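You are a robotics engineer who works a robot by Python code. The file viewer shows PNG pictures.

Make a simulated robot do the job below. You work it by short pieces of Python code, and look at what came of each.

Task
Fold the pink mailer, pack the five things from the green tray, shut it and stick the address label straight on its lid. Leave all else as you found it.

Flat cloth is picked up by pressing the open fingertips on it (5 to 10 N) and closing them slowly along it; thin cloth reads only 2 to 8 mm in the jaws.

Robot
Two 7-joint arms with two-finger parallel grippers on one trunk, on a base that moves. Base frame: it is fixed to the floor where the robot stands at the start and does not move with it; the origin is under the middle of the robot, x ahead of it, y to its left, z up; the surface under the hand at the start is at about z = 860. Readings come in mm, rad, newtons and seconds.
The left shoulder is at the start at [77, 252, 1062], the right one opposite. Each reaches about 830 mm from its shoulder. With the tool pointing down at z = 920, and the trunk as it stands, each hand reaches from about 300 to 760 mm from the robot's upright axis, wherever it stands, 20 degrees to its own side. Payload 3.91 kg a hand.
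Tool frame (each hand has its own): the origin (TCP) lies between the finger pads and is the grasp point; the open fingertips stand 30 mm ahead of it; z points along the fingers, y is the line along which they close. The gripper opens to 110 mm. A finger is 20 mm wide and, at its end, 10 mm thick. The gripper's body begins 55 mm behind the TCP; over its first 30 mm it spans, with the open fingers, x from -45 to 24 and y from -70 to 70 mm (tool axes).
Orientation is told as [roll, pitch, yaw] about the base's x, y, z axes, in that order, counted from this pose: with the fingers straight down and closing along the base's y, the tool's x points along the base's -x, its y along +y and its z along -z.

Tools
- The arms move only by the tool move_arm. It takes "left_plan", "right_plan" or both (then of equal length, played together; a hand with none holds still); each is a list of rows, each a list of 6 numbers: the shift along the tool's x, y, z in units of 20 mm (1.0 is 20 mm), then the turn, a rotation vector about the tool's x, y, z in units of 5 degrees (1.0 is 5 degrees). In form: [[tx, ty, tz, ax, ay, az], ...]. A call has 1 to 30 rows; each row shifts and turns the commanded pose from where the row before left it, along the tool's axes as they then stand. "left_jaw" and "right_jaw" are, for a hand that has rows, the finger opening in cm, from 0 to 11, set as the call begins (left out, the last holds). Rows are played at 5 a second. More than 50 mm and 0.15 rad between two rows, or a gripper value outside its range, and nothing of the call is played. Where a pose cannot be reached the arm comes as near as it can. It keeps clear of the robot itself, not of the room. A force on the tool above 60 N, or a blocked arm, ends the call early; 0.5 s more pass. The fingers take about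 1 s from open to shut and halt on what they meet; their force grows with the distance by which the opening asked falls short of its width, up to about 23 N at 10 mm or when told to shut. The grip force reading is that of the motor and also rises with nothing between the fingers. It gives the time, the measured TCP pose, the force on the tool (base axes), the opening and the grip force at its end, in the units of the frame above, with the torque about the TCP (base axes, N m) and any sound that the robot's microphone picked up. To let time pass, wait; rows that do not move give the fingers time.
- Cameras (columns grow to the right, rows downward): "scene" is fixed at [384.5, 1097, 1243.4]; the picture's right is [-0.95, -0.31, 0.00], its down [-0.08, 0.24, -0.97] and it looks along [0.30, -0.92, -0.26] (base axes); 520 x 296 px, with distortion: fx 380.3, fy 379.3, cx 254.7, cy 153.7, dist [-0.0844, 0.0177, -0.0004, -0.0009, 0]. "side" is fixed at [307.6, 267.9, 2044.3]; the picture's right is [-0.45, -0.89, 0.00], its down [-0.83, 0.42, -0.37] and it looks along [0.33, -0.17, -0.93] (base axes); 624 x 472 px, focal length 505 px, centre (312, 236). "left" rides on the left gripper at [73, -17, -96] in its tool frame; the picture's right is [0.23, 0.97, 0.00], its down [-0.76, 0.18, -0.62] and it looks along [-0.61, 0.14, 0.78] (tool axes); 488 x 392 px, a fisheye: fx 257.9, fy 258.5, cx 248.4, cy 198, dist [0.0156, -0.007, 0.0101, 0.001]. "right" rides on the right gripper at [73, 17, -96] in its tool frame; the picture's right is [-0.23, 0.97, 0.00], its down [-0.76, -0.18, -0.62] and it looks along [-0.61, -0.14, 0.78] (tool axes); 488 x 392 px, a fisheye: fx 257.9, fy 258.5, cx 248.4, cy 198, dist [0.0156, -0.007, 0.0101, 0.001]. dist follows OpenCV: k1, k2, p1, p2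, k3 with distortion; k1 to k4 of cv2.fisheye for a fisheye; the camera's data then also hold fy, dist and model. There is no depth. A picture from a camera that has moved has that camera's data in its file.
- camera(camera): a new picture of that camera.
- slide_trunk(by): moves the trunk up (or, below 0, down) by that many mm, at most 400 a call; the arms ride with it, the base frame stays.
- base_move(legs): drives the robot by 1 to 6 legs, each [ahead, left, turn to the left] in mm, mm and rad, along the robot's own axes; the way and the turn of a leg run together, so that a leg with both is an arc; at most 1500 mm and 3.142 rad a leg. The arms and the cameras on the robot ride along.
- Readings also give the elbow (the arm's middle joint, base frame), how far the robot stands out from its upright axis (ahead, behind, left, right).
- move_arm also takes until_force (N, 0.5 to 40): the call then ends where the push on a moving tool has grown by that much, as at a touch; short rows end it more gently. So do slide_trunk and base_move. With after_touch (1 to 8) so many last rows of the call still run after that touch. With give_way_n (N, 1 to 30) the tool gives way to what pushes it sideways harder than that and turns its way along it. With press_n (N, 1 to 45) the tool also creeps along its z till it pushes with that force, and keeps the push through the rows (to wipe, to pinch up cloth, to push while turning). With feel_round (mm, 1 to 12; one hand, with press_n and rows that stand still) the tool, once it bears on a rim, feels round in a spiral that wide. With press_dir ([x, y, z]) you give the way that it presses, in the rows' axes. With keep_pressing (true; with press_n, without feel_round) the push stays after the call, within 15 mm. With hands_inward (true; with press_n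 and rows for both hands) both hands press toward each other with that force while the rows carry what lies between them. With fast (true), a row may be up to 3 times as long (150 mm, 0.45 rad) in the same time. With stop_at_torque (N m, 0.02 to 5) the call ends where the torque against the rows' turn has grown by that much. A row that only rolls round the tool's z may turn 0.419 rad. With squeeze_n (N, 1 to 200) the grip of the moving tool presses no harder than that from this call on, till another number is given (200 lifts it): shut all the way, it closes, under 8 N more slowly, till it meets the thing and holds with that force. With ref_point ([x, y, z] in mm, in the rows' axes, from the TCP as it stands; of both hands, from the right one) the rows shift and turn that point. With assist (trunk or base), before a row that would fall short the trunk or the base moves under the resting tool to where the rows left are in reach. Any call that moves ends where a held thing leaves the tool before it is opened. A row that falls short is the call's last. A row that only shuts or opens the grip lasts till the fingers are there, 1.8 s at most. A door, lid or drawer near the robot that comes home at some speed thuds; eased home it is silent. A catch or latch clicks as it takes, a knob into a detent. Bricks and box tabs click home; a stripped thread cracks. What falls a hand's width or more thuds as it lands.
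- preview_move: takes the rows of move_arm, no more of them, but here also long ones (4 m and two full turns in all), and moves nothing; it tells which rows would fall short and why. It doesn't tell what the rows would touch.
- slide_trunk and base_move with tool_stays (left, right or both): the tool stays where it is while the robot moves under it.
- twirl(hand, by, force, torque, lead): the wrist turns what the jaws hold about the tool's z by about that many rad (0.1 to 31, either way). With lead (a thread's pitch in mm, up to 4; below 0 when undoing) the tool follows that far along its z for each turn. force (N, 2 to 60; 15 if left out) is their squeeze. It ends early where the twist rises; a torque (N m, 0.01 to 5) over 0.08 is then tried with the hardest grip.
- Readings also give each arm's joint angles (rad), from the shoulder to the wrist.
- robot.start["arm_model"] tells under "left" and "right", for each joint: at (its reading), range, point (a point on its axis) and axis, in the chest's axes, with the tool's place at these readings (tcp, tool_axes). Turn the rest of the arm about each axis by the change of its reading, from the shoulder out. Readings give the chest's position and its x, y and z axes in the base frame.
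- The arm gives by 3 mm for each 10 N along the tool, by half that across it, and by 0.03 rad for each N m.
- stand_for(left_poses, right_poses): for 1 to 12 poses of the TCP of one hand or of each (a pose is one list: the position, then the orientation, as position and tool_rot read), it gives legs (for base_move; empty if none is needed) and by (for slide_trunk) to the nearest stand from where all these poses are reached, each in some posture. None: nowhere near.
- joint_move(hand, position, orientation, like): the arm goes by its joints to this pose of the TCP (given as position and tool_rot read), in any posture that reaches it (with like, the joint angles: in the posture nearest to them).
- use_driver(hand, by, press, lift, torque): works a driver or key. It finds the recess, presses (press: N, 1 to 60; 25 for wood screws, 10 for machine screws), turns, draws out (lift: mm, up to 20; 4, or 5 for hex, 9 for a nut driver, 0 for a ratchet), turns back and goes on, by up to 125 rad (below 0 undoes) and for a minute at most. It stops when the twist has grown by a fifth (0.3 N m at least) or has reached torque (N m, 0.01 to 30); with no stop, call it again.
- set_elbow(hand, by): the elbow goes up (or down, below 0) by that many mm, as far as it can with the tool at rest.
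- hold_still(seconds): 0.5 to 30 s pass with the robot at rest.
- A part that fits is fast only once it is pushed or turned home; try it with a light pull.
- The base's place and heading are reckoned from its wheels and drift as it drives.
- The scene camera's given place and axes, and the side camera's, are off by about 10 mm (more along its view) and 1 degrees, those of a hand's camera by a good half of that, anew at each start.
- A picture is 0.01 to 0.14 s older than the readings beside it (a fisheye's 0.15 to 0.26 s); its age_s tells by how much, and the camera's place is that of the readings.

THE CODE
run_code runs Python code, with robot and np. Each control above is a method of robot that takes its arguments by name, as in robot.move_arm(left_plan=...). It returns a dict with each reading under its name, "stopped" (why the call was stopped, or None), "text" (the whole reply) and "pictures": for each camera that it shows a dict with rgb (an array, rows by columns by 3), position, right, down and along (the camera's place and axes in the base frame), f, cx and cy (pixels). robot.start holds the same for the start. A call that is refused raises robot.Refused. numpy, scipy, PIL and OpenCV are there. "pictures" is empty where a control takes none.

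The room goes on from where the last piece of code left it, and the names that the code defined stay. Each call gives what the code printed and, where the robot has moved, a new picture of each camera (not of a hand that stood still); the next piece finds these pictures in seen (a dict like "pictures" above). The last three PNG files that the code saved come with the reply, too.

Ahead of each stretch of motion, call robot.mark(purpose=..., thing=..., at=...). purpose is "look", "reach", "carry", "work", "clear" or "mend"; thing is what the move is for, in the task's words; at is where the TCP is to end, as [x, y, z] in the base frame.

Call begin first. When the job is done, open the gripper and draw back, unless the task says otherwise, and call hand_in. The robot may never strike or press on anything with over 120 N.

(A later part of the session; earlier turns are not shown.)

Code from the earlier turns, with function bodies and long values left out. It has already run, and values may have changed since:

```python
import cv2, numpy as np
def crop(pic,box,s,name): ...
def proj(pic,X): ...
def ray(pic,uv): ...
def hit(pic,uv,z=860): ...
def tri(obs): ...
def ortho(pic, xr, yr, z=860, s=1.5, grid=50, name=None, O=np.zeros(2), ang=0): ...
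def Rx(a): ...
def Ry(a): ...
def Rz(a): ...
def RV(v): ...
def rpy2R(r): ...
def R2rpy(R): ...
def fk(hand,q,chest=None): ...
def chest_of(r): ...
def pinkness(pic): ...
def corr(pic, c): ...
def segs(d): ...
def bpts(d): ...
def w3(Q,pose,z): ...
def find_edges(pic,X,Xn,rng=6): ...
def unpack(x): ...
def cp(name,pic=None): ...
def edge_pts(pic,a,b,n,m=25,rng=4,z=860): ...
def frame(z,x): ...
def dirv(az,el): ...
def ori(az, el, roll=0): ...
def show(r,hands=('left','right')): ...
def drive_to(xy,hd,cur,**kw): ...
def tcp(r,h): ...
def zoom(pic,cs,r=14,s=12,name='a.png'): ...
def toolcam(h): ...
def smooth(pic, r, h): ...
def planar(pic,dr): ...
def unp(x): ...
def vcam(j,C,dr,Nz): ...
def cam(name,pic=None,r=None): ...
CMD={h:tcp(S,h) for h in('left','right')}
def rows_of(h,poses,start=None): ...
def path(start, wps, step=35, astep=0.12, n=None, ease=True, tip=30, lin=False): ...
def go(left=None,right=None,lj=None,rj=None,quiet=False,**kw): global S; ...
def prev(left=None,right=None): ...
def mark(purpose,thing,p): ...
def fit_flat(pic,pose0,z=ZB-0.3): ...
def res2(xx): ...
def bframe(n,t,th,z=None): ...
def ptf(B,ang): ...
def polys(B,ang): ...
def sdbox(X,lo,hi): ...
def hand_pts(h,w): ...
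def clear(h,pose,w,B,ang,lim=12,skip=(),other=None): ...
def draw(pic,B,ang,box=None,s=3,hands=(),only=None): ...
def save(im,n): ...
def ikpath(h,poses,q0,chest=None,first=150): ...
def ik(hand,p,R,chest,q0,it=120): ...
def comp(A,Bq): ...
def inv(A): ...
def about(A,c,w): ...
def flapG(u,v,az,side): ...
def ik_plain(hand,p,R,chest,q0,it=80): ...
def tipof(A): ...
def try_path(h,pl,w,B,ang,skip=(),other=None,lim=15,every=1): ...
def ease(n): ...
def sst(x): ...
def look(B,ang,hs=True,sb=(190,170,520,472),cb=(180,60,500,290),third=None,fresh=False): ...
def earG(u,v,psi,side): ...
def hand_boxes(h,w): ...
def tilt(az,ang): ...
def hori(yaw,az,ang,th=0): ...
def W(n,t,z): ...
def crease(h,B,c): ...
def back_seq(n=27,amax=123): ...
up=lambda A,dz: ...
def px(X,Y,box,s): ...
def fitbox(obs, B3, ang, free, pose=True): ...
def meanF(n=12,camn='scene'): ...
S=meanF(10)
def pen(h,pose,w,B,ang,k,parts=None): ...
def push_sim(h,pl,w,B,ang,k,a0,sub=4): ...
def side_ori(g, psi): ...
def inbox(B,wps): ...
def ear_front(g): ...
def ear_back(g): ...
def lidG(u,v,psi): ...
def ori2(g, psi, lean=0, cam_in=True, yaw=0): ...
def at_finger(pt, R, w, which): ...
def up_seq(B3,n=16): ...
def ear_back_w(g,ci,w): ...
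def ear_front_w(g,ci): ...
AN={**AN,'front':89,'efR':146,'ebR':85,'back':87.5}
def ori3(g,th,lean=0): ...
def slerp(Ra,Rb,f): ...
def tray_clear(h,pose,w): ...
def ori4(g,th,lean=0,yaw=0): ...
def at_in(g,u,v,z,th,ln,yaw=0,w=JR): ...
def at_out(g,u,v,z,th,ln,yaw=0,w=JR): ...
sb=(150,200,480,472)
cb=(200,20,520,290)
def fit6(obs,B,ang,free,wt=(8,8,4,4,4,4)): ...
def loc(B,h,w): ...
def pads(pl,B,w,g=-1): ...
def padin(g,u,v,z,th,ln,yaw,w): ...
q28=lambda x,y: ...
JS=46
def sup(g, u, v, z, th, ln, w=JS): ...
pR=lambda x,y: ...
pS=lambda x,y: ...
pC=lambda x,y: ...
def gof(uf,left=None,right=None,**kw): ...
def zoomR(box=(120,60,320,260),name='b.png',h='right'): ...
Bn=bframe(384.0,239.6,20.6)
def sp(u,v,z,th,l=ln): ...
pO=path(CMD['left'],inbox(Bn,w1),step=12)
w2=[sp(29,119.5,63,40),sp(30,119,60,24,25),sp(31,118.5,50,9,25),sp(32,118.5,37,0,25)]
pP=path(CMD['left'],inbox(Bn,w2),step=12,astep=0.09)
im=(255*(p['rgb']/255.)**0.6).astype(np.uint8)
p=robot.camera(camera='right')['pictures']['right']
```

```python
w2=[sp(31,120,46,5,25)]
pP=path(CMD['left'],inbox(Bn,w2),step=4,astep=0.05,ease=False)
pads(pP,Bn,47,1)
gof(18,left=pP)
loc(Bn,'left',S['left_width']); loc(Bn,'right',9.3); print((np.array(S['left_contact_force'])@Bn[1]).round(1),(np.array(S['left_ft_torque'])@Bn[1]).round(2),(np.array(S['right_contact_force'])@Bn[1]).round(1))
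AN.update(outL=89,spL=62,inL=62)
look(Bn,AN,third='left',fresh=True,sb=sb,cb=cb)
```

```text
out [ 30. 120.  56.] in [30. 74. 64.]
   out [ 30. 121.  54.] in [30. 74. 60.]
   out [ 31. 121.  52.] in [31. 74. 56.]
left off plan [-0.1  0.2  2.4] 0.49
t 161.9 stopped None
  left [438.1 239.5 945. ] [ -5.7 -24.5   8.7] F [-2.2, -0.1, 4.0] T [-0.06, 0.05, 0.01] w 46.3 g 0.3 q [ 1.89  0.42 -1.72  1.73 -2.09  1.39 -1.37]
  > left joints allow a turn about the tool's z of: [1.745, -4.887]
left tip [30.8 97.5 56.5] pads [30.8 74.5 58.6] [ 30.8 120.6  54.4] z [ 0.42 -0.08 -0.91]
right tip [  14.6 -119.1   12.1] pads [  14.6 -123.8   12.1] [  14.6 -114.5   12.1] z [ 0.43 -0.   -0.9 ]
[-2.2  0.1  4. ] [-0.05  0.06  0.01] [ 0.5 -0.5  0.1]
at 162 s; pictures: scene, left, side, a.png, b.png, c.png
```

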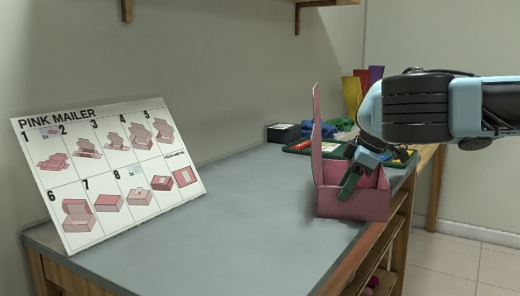

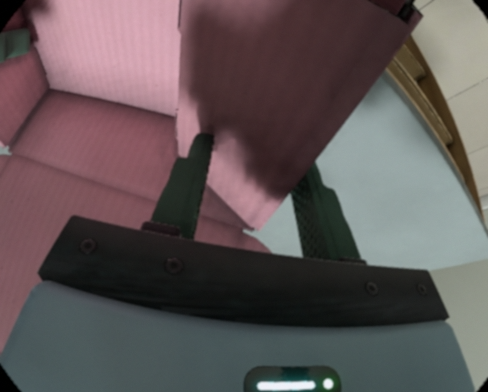

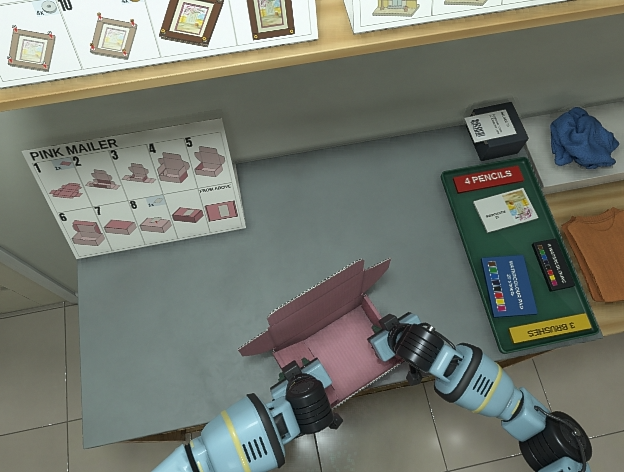

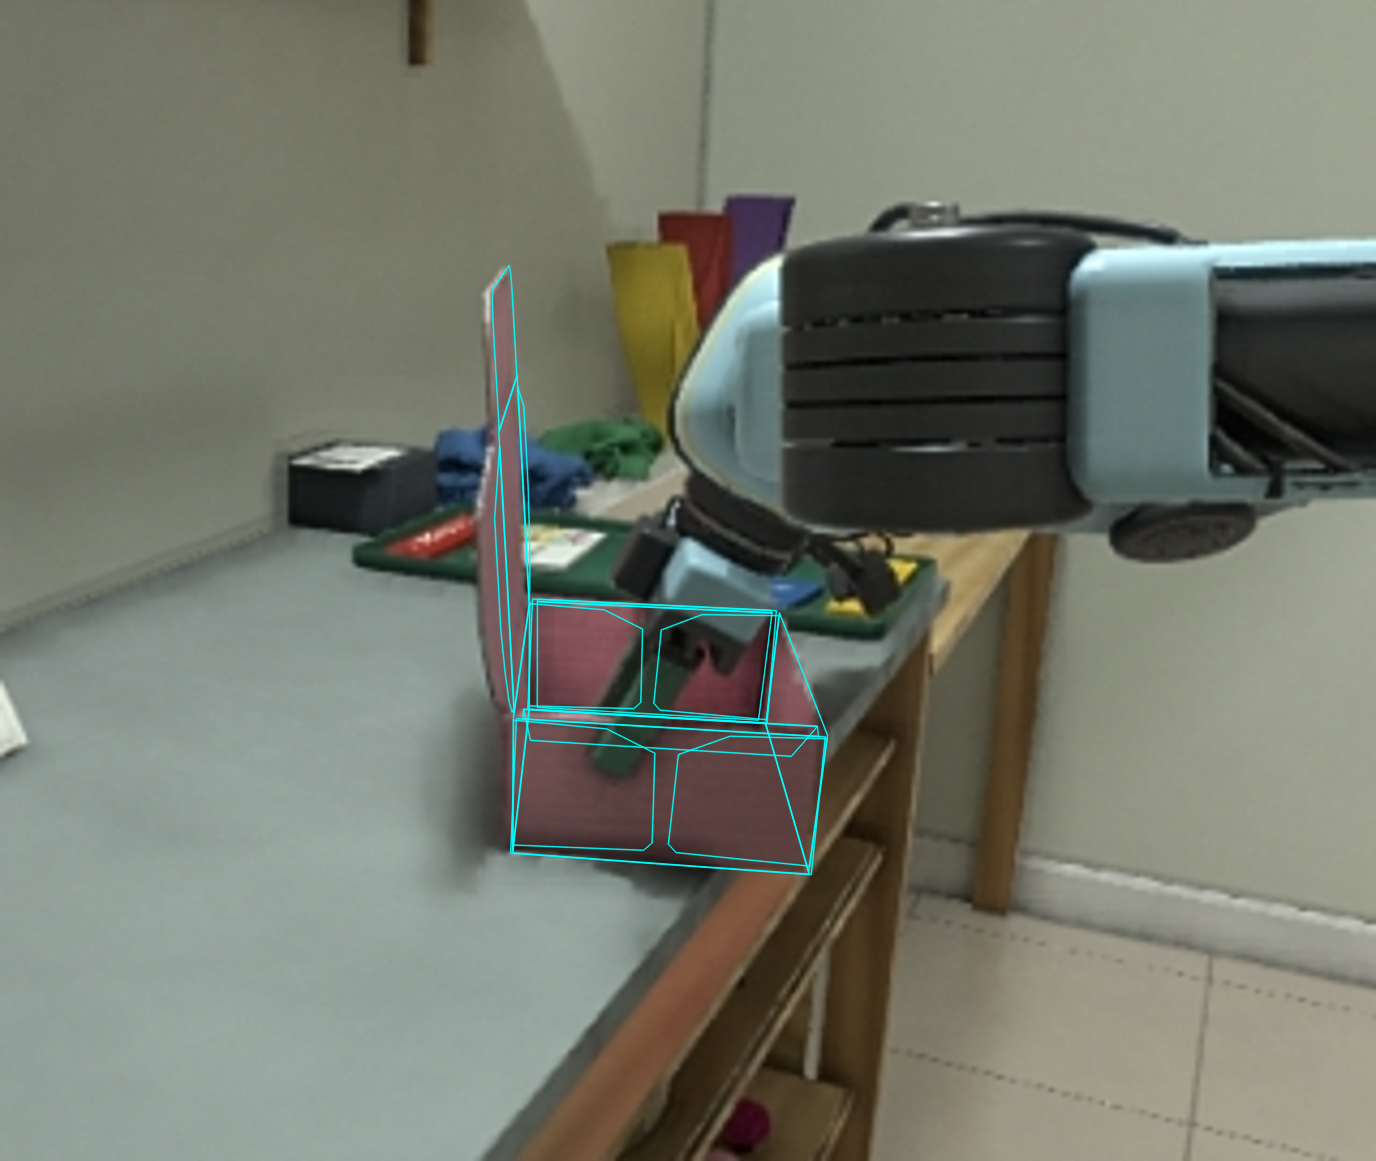

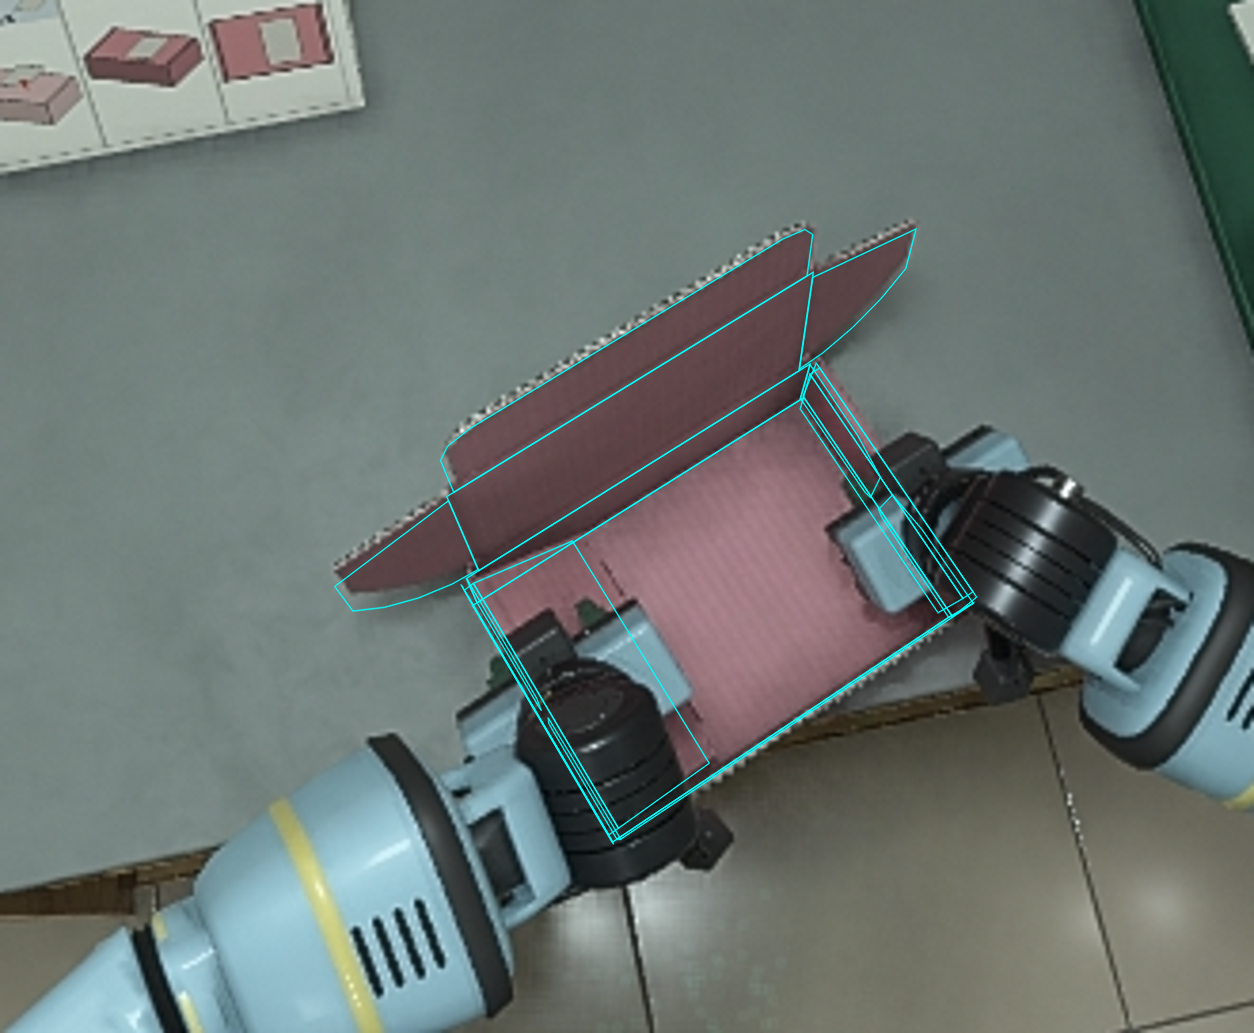

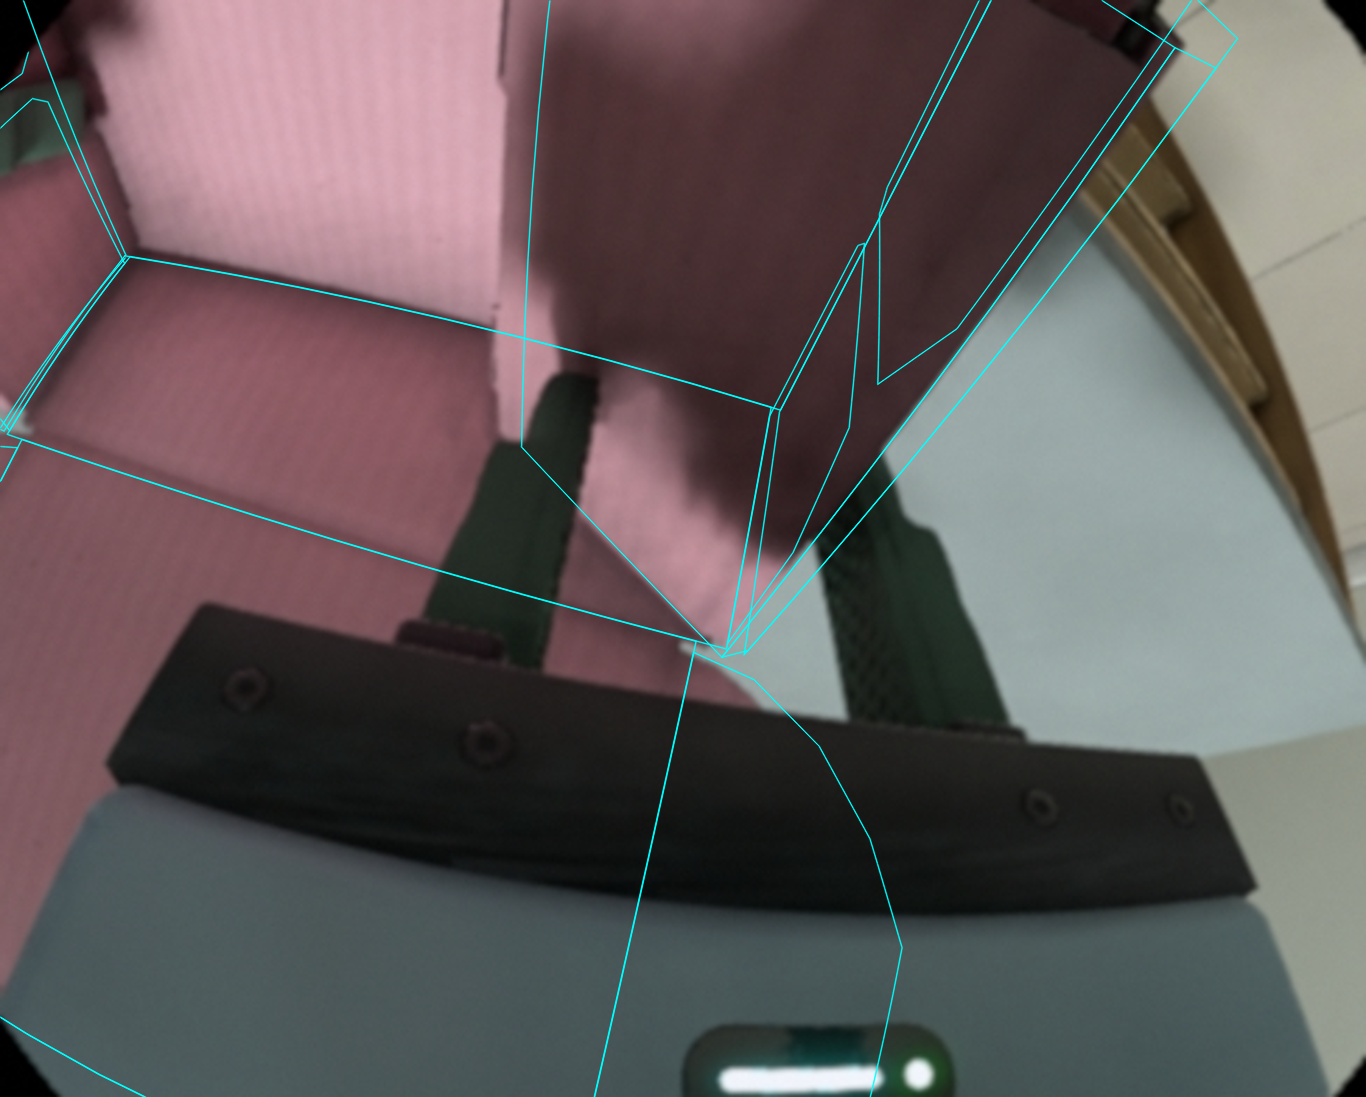

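```python
Bn=(Bn[0]+Bn[1]@np.array([0.8,-2,0]),Bn[1])
w2=[sp(31,122.5,34,0,25)]
pP=path(CMD['left'],inbox(Bn,w2),step=5,astep=0.05,ease=False)
gof(12,left=pP)
loc(Bn,'left',S['left_width']); loc(Bn,'right',9.3); print((np.array(S['left_contact_force'])@Bn[1]).round(1),(np.array(S['left_ft_torque'])@Bn[1]).round(2),(np.array(S['right_contact_force'])@Bn[1]).round(1))
AN.update(outL=90,spL=68,inL=68)
look(Bn,AN,third='left',fresh=True,sb=sb,cb=cb)
```

```text
left off plan [2.  1.4 0.3] 0.59
t 163.1 stopped None
  left [441.5 238.  924.8] [ -0.4 -24.6   6.4] F [0.7, -1.1, 2.3] T [-0.11, -0.03, 0.0] w 46.3 g 0.6 q [ 1.87  0.36 -1.75  1.66 -2.09  1.42 -1.4 ]
  > left joints allow a turn about the tool's z of: [1.745, -4.887]
left tip [33.2 99.9 36.2] pads [33.1 76.8 36.4] [ 33.3 123.1  36.1] z [ 0.42 -0.01 -0.91]
right tip [  14.  -116.6   12.1] pads [  14.  -121.3   12.1] [  14.  -112.    12.1] z [ 0.43 -0.   -0.9 ]
[ 0.6 -1.2  2.3] [-0.11 -0.02  0.  ] [0.3 0.8 0. ]
at 163 s; pictures: scene, left, side, a.png, b.png, c.png
```

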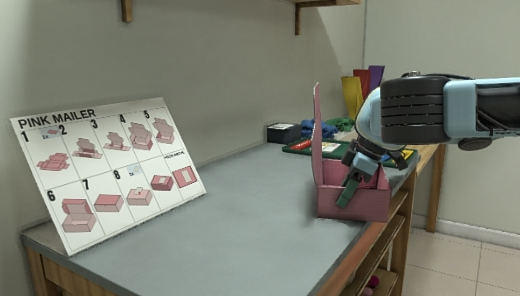

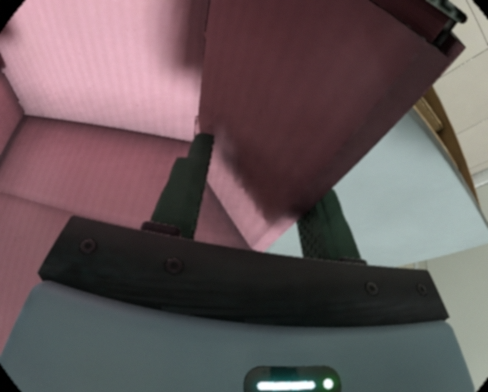

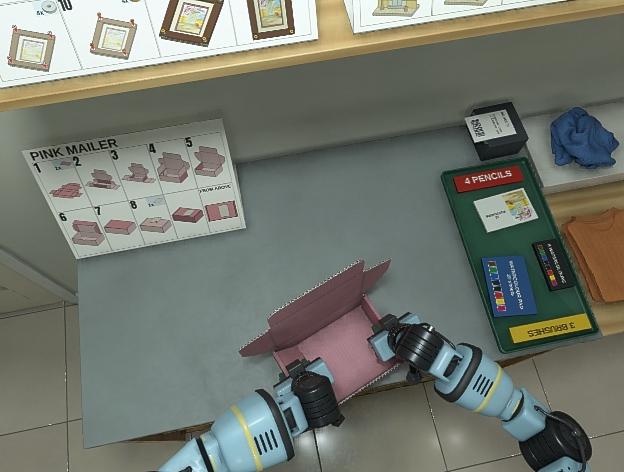

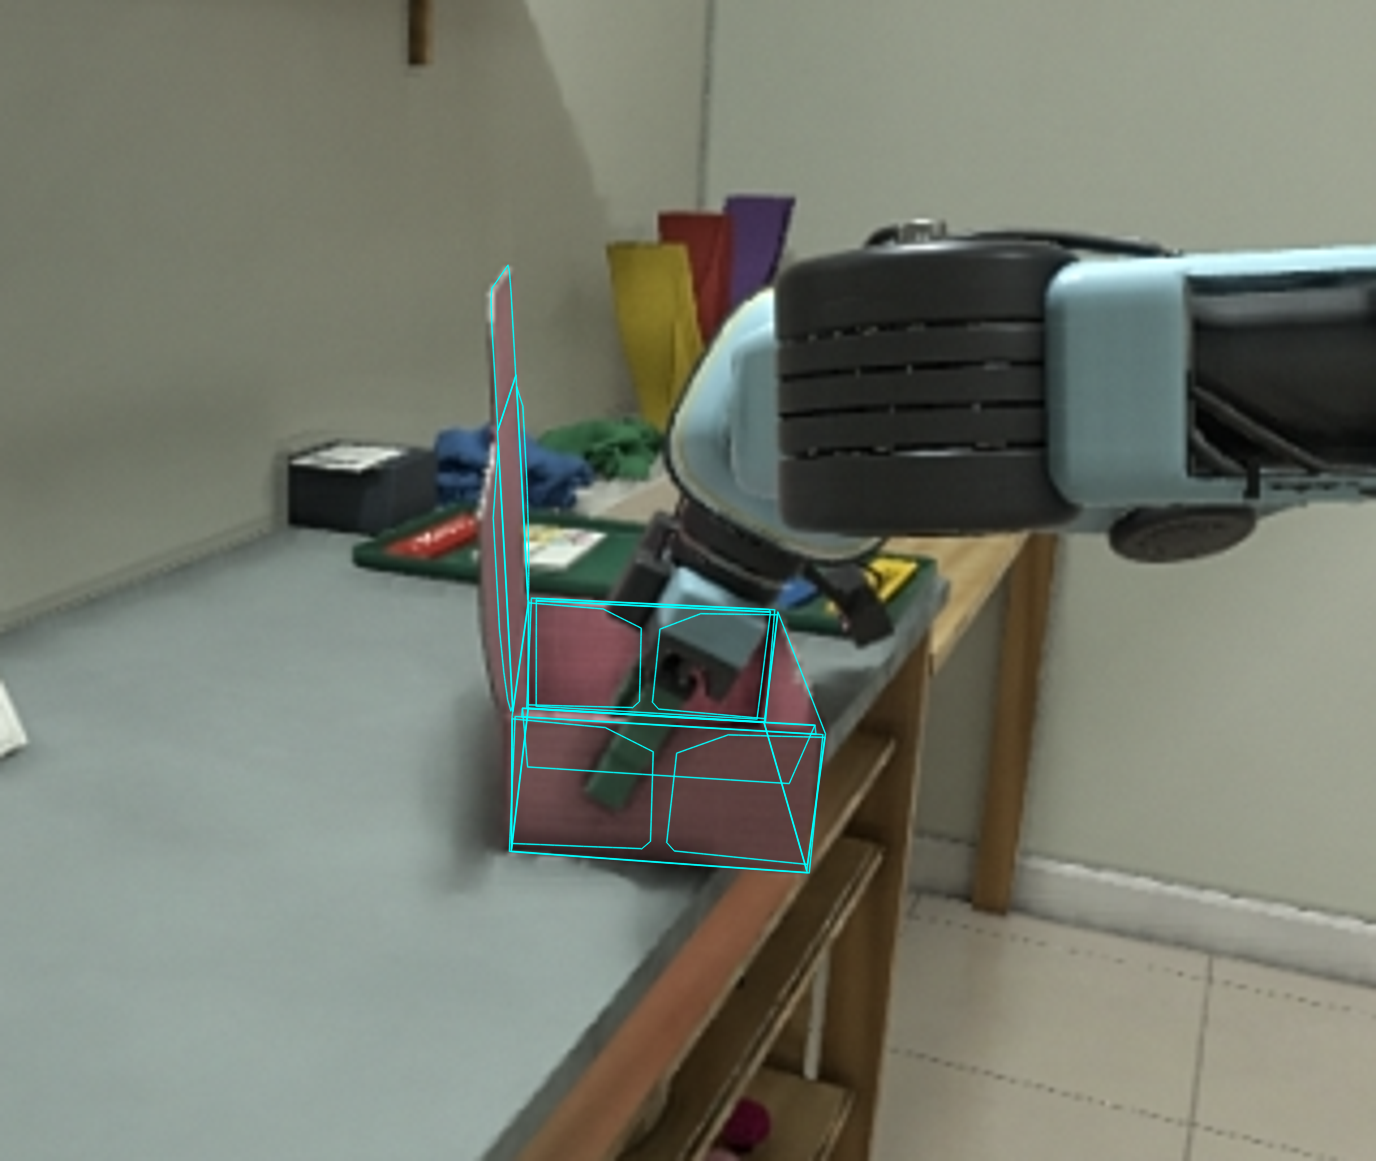

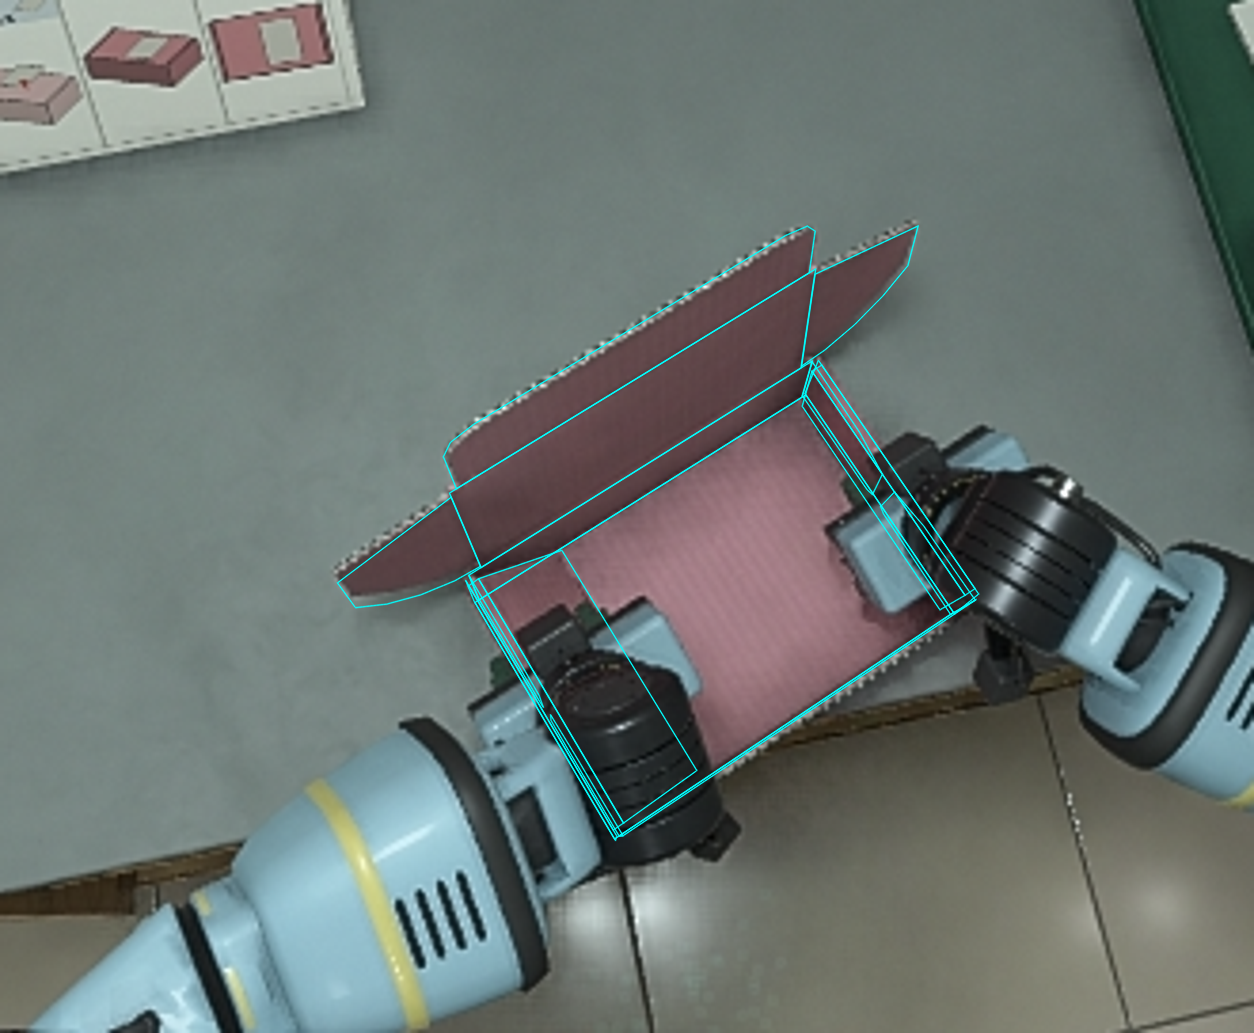

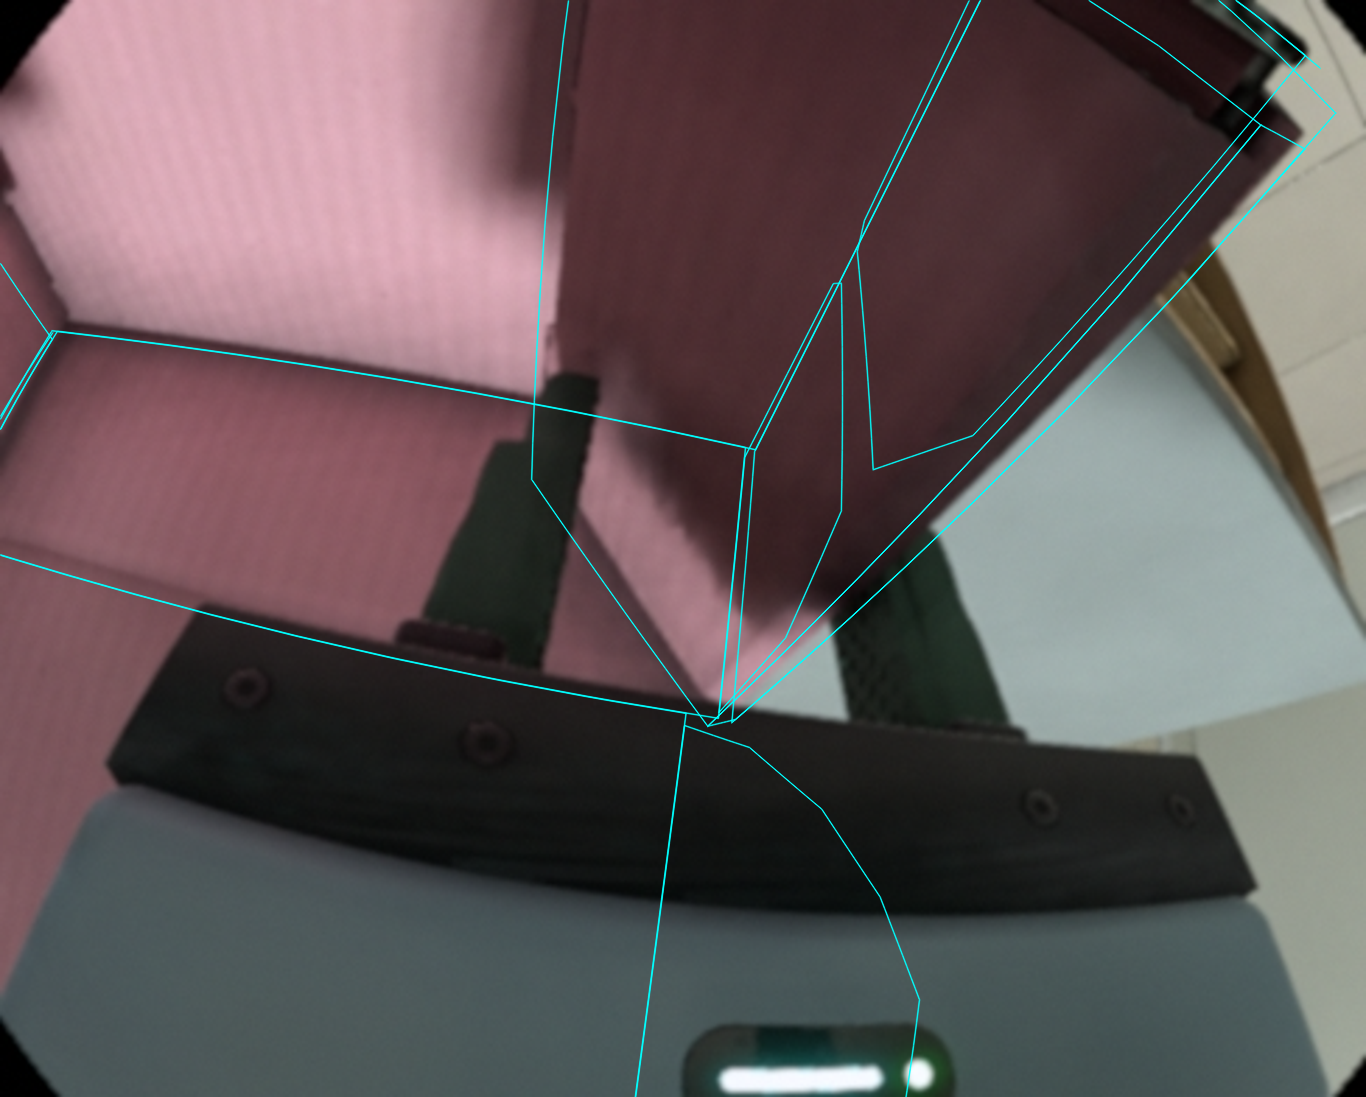

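```python
R25=ori3(1,0,25)
pP=path(CMD['left'],inbox(Bn,[((31.5,111,26),R25)]),n=5,ease=False)
go(left=pP,lj=0,squeeze_n=7.5)
loc(Bn,'left',S['left_width']); print((np.array(S['left_contact_force'])@Bn[1]).round(1))
CMD['left']=pP[-1]
if abs(np.array(S['left_contact_force'])).max()<12:
    pP=path(CMD['left'],inbox(Bn,[((31.5,116,20),R25)]),n=3,ease=False)
    go(left=pP+[pP[-1]]*2,lj=0,squeeze_n=14)
    CMD['left']=pP[-1]
loc(Bn,'left',S['left_width']); loc(Bn,'right',9.3); print((np.array(S['left_contact_force'])@Bn[1]).round(1),(np.array(S['left_ft_torque'])@Bn[1]).round(2),(np.array(S['right_contact_force'])@Bn[1]).round(1))
AN.update(outL=90,spL=85,inL=94)
look(Bn,AN,third='left',fresh=True,sb=sb,cb=cb)
```

```text
left off plan [ 0.6 -1.2  0.6] 0.37
t 164.5 stopped None
  left [438.7 247.3 915.1] [ -0.4 -25.    6.5] F [0.6, -2.8, 0.8] T [-0.06, -0.04, -0.04] w 28.1 g 0.8 q [ 1.86  0.39 -1.77  1.69 -2.12  1.42 -1.38]
  > left joints allow a turn about the tool's z of: [1.745, -4.887]
left tip [ 31.7 109.5  26.6] pads [31.7 95.5 26.7] [ 31.7 123.6  26.5] z [ 0.42 -0.01 -0.91]
[ 0.3 -2.8  0.8]
left off plan [ 1.3 -3.7  5.4] 1.49
t 165.7 stopped None
  left [438.2 249.6 913.9] [ -1.6 -25.3   6.9] F [0.4, -9.3, 12.6] T [-0.41, -0.03, -0.11] w 25.0 g 13.3 q [ 1.86  0.4  -1.76  1.7  -2.13  1.4  -1.38]
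  > left joints allow a turn about the tool's z of: [1.745, -4.887]
left tip [ 31.6 111.3  25.5] pads [31.5 98.8 25.8] [ 31.6 123.8  25.2] z [ 0.43 -0.02 -0.9 ]
right tip [  12.9 -115.7   10.5] pads [  12.9 -120.3   10.5] [  12.9 -111.    10.5] z [ 0.43  0.   -0.9 ]
[-0.6 -9.3 12.6] [-0.41  0.02 -0.11] [1.2 2.7 1. ]
at 166 s; pictures: scene, left, side, a.png, b.png, c.png
```

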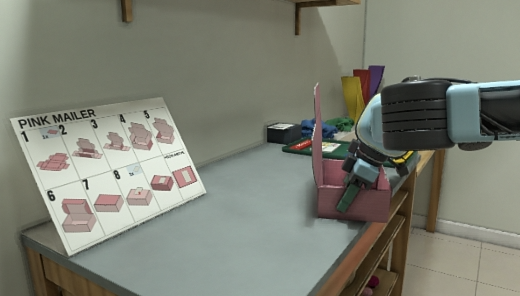

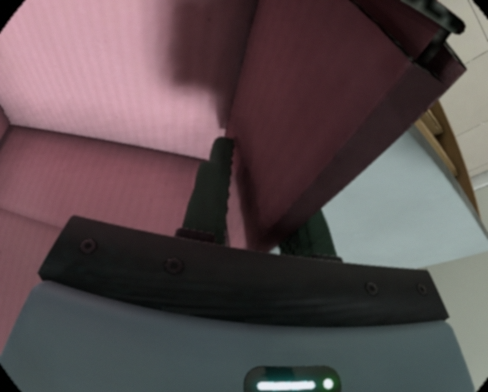

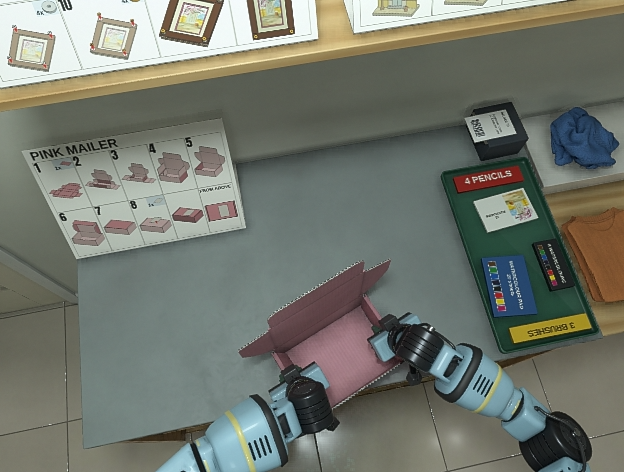

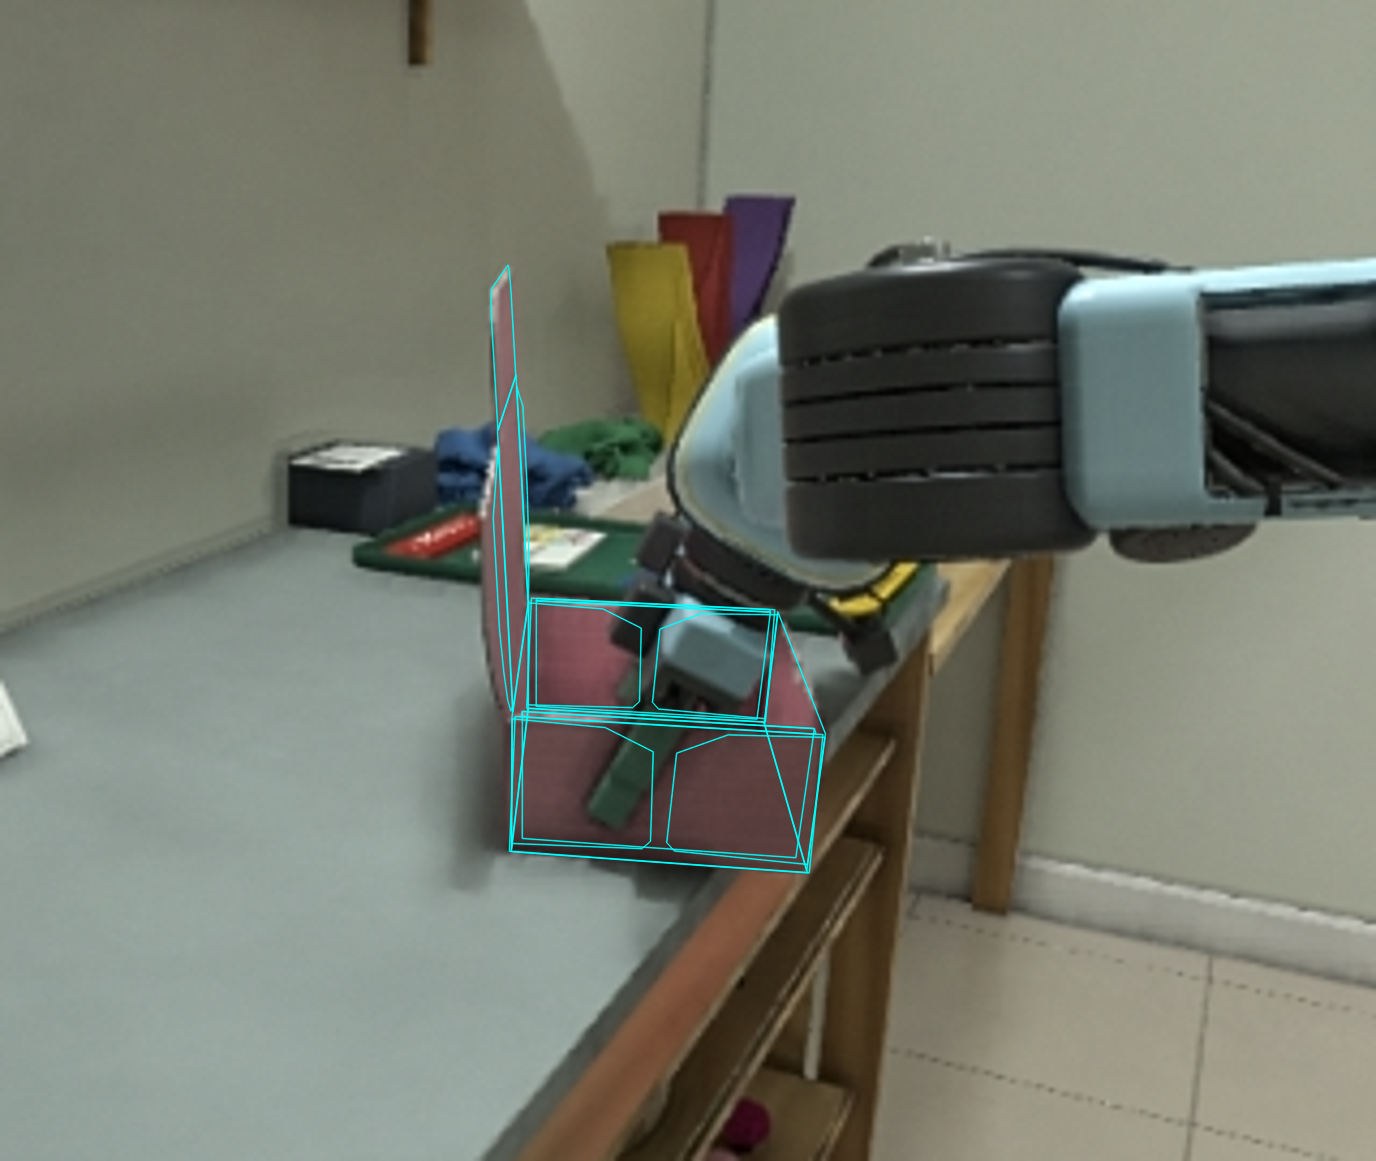

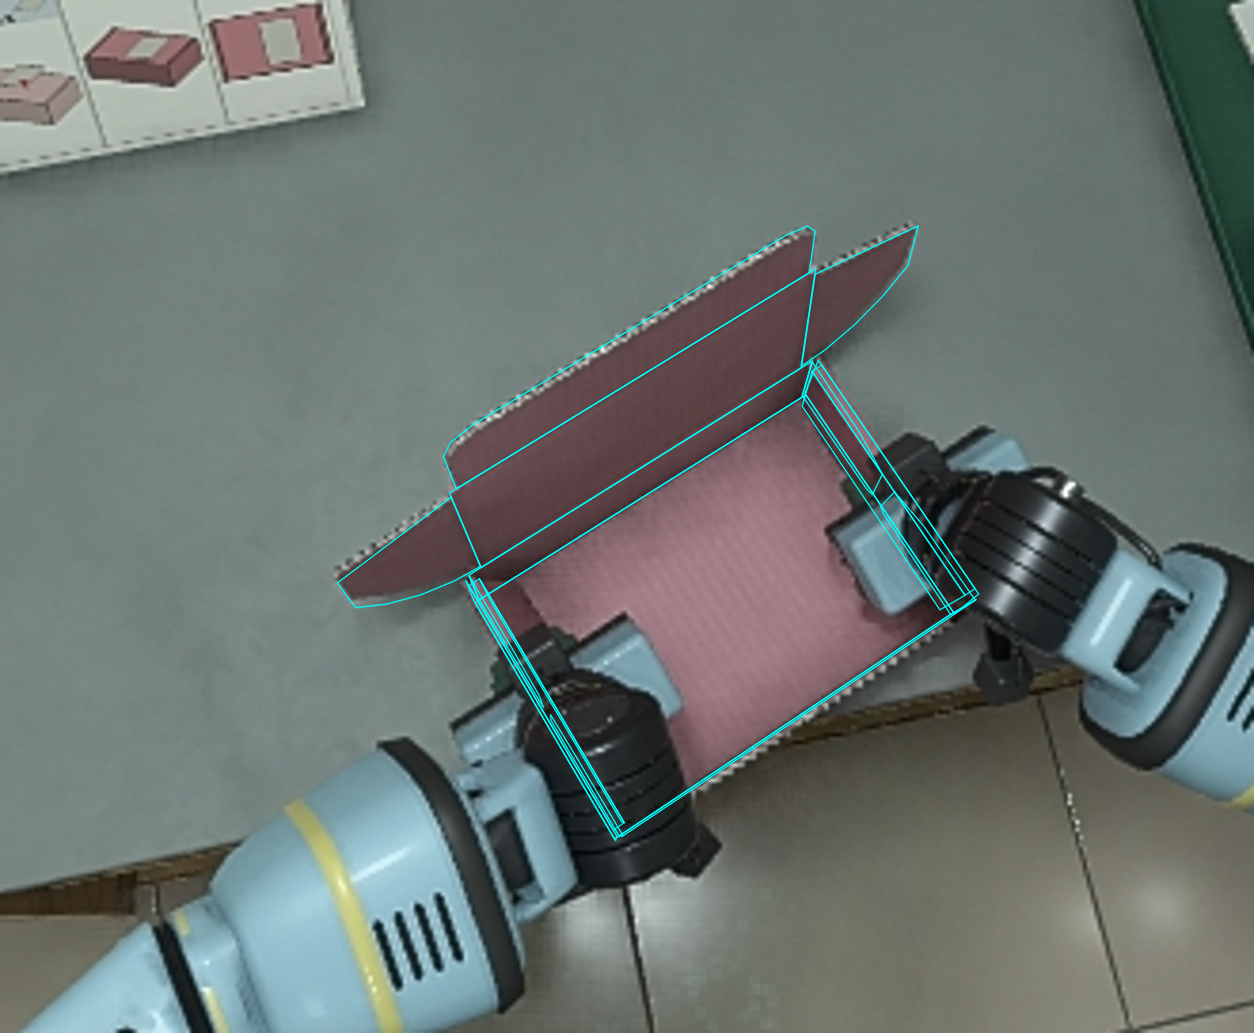

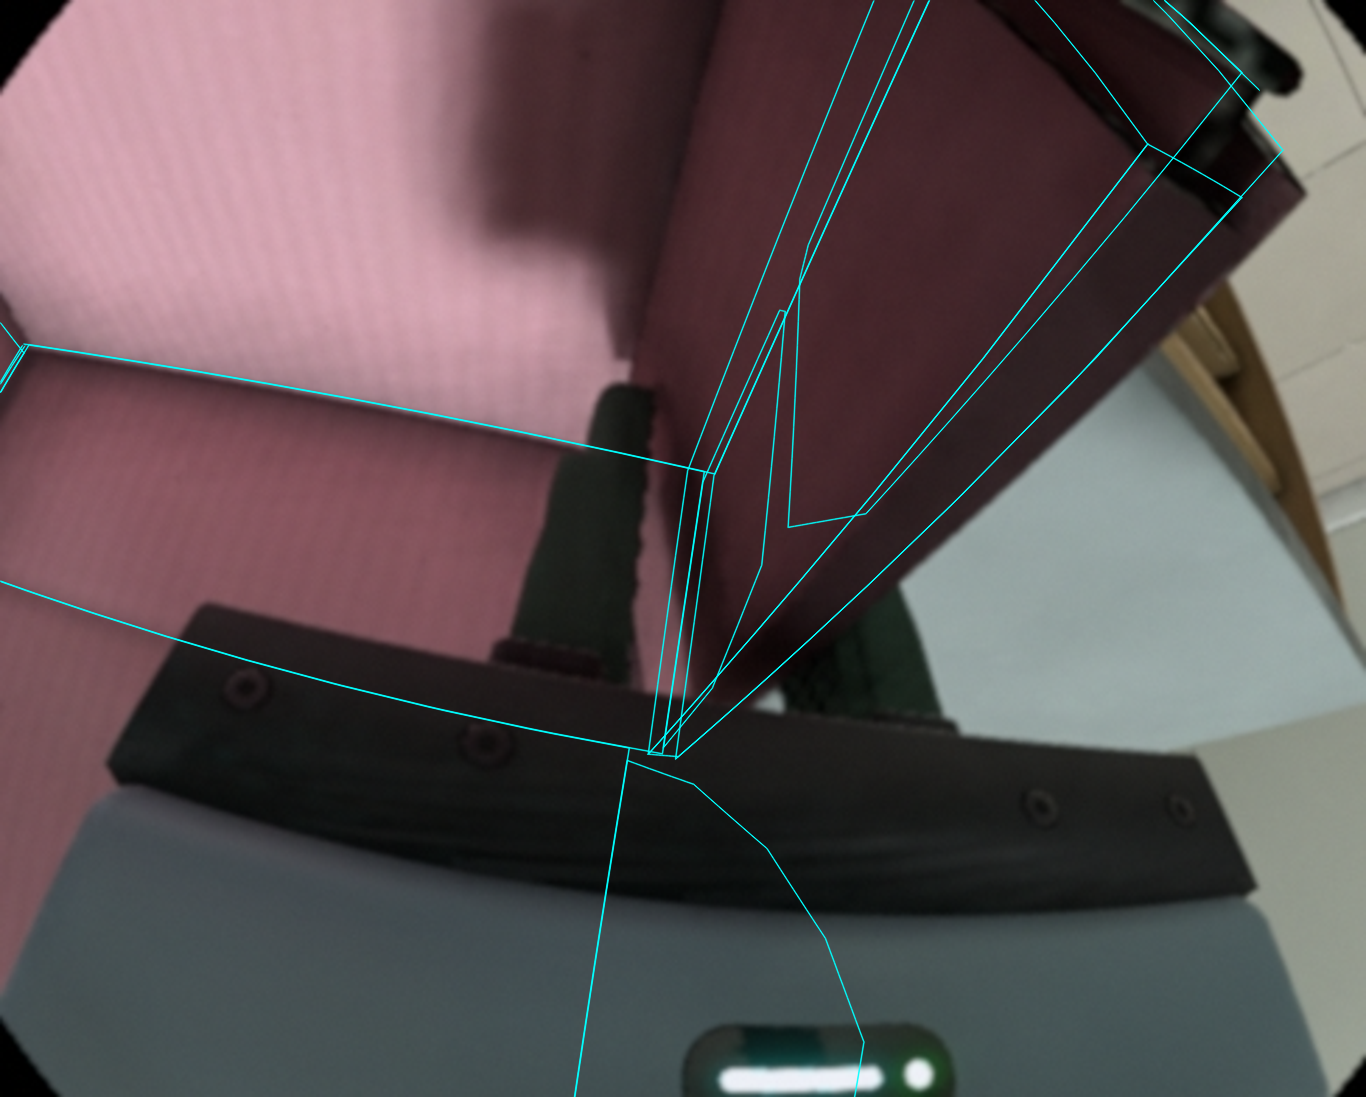

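```python
pP=path(CMD['left'],inbox(Bn,[((31.5,116,27.5),R25)]),n=3,ease=False)
go(left=pP+[pP[-1]]*3,lj=0,squeeze_n=16)
CMD['left']=pP[-1]
loc(Bn,'left',S['left_width']); loc(Bn,'right',9.3); print((np.array(S['left_contact_force'])@Bn[1]).round(1),(np.array(S['left_ft_torque'])@Bn[1]).round(2),(np.array(S['right_contact_force'])@Bn[1]).round(1))
look(Bn,AN,third='left',fresh=True,sb=sb,cb=cb)
```

```text
left off plan [ 1.2 -0.7  0. ] 1.07
t 167.7 stopped None
  left [438.8 252.6 916. ] [ -1.1 -24.8   6.9] F [0.5, -5.7, 0.0] T [-0.48, 0.01, 0.01] w 23.2 g 13.0 q [ 1.86  0.41 -1.76  1.7  -2.12  1.4  -1.38]
  > left joints allow a turn about the tool's z of: [1.745, -4.887]
left tip [ 32.2 114.5  27.5] pads [ 32.2 102.9  27.7] [ 32.2 126.1  27.3] z [ 0.42 -0.02 -0.91]
right tip [  14.4 -114.6   12.1] pads [  14.4 -119.2   12.1] [  14.4 -109.9   12.1] z [ 0.43  0.   -0.9 ]
[-0.1 -5.7  0. ] [-0.48  0.06  0.01] [ 1.3  6.1 -1. ]
at 168 s; pictures: scene, side, a.png, b.png, c.png
```

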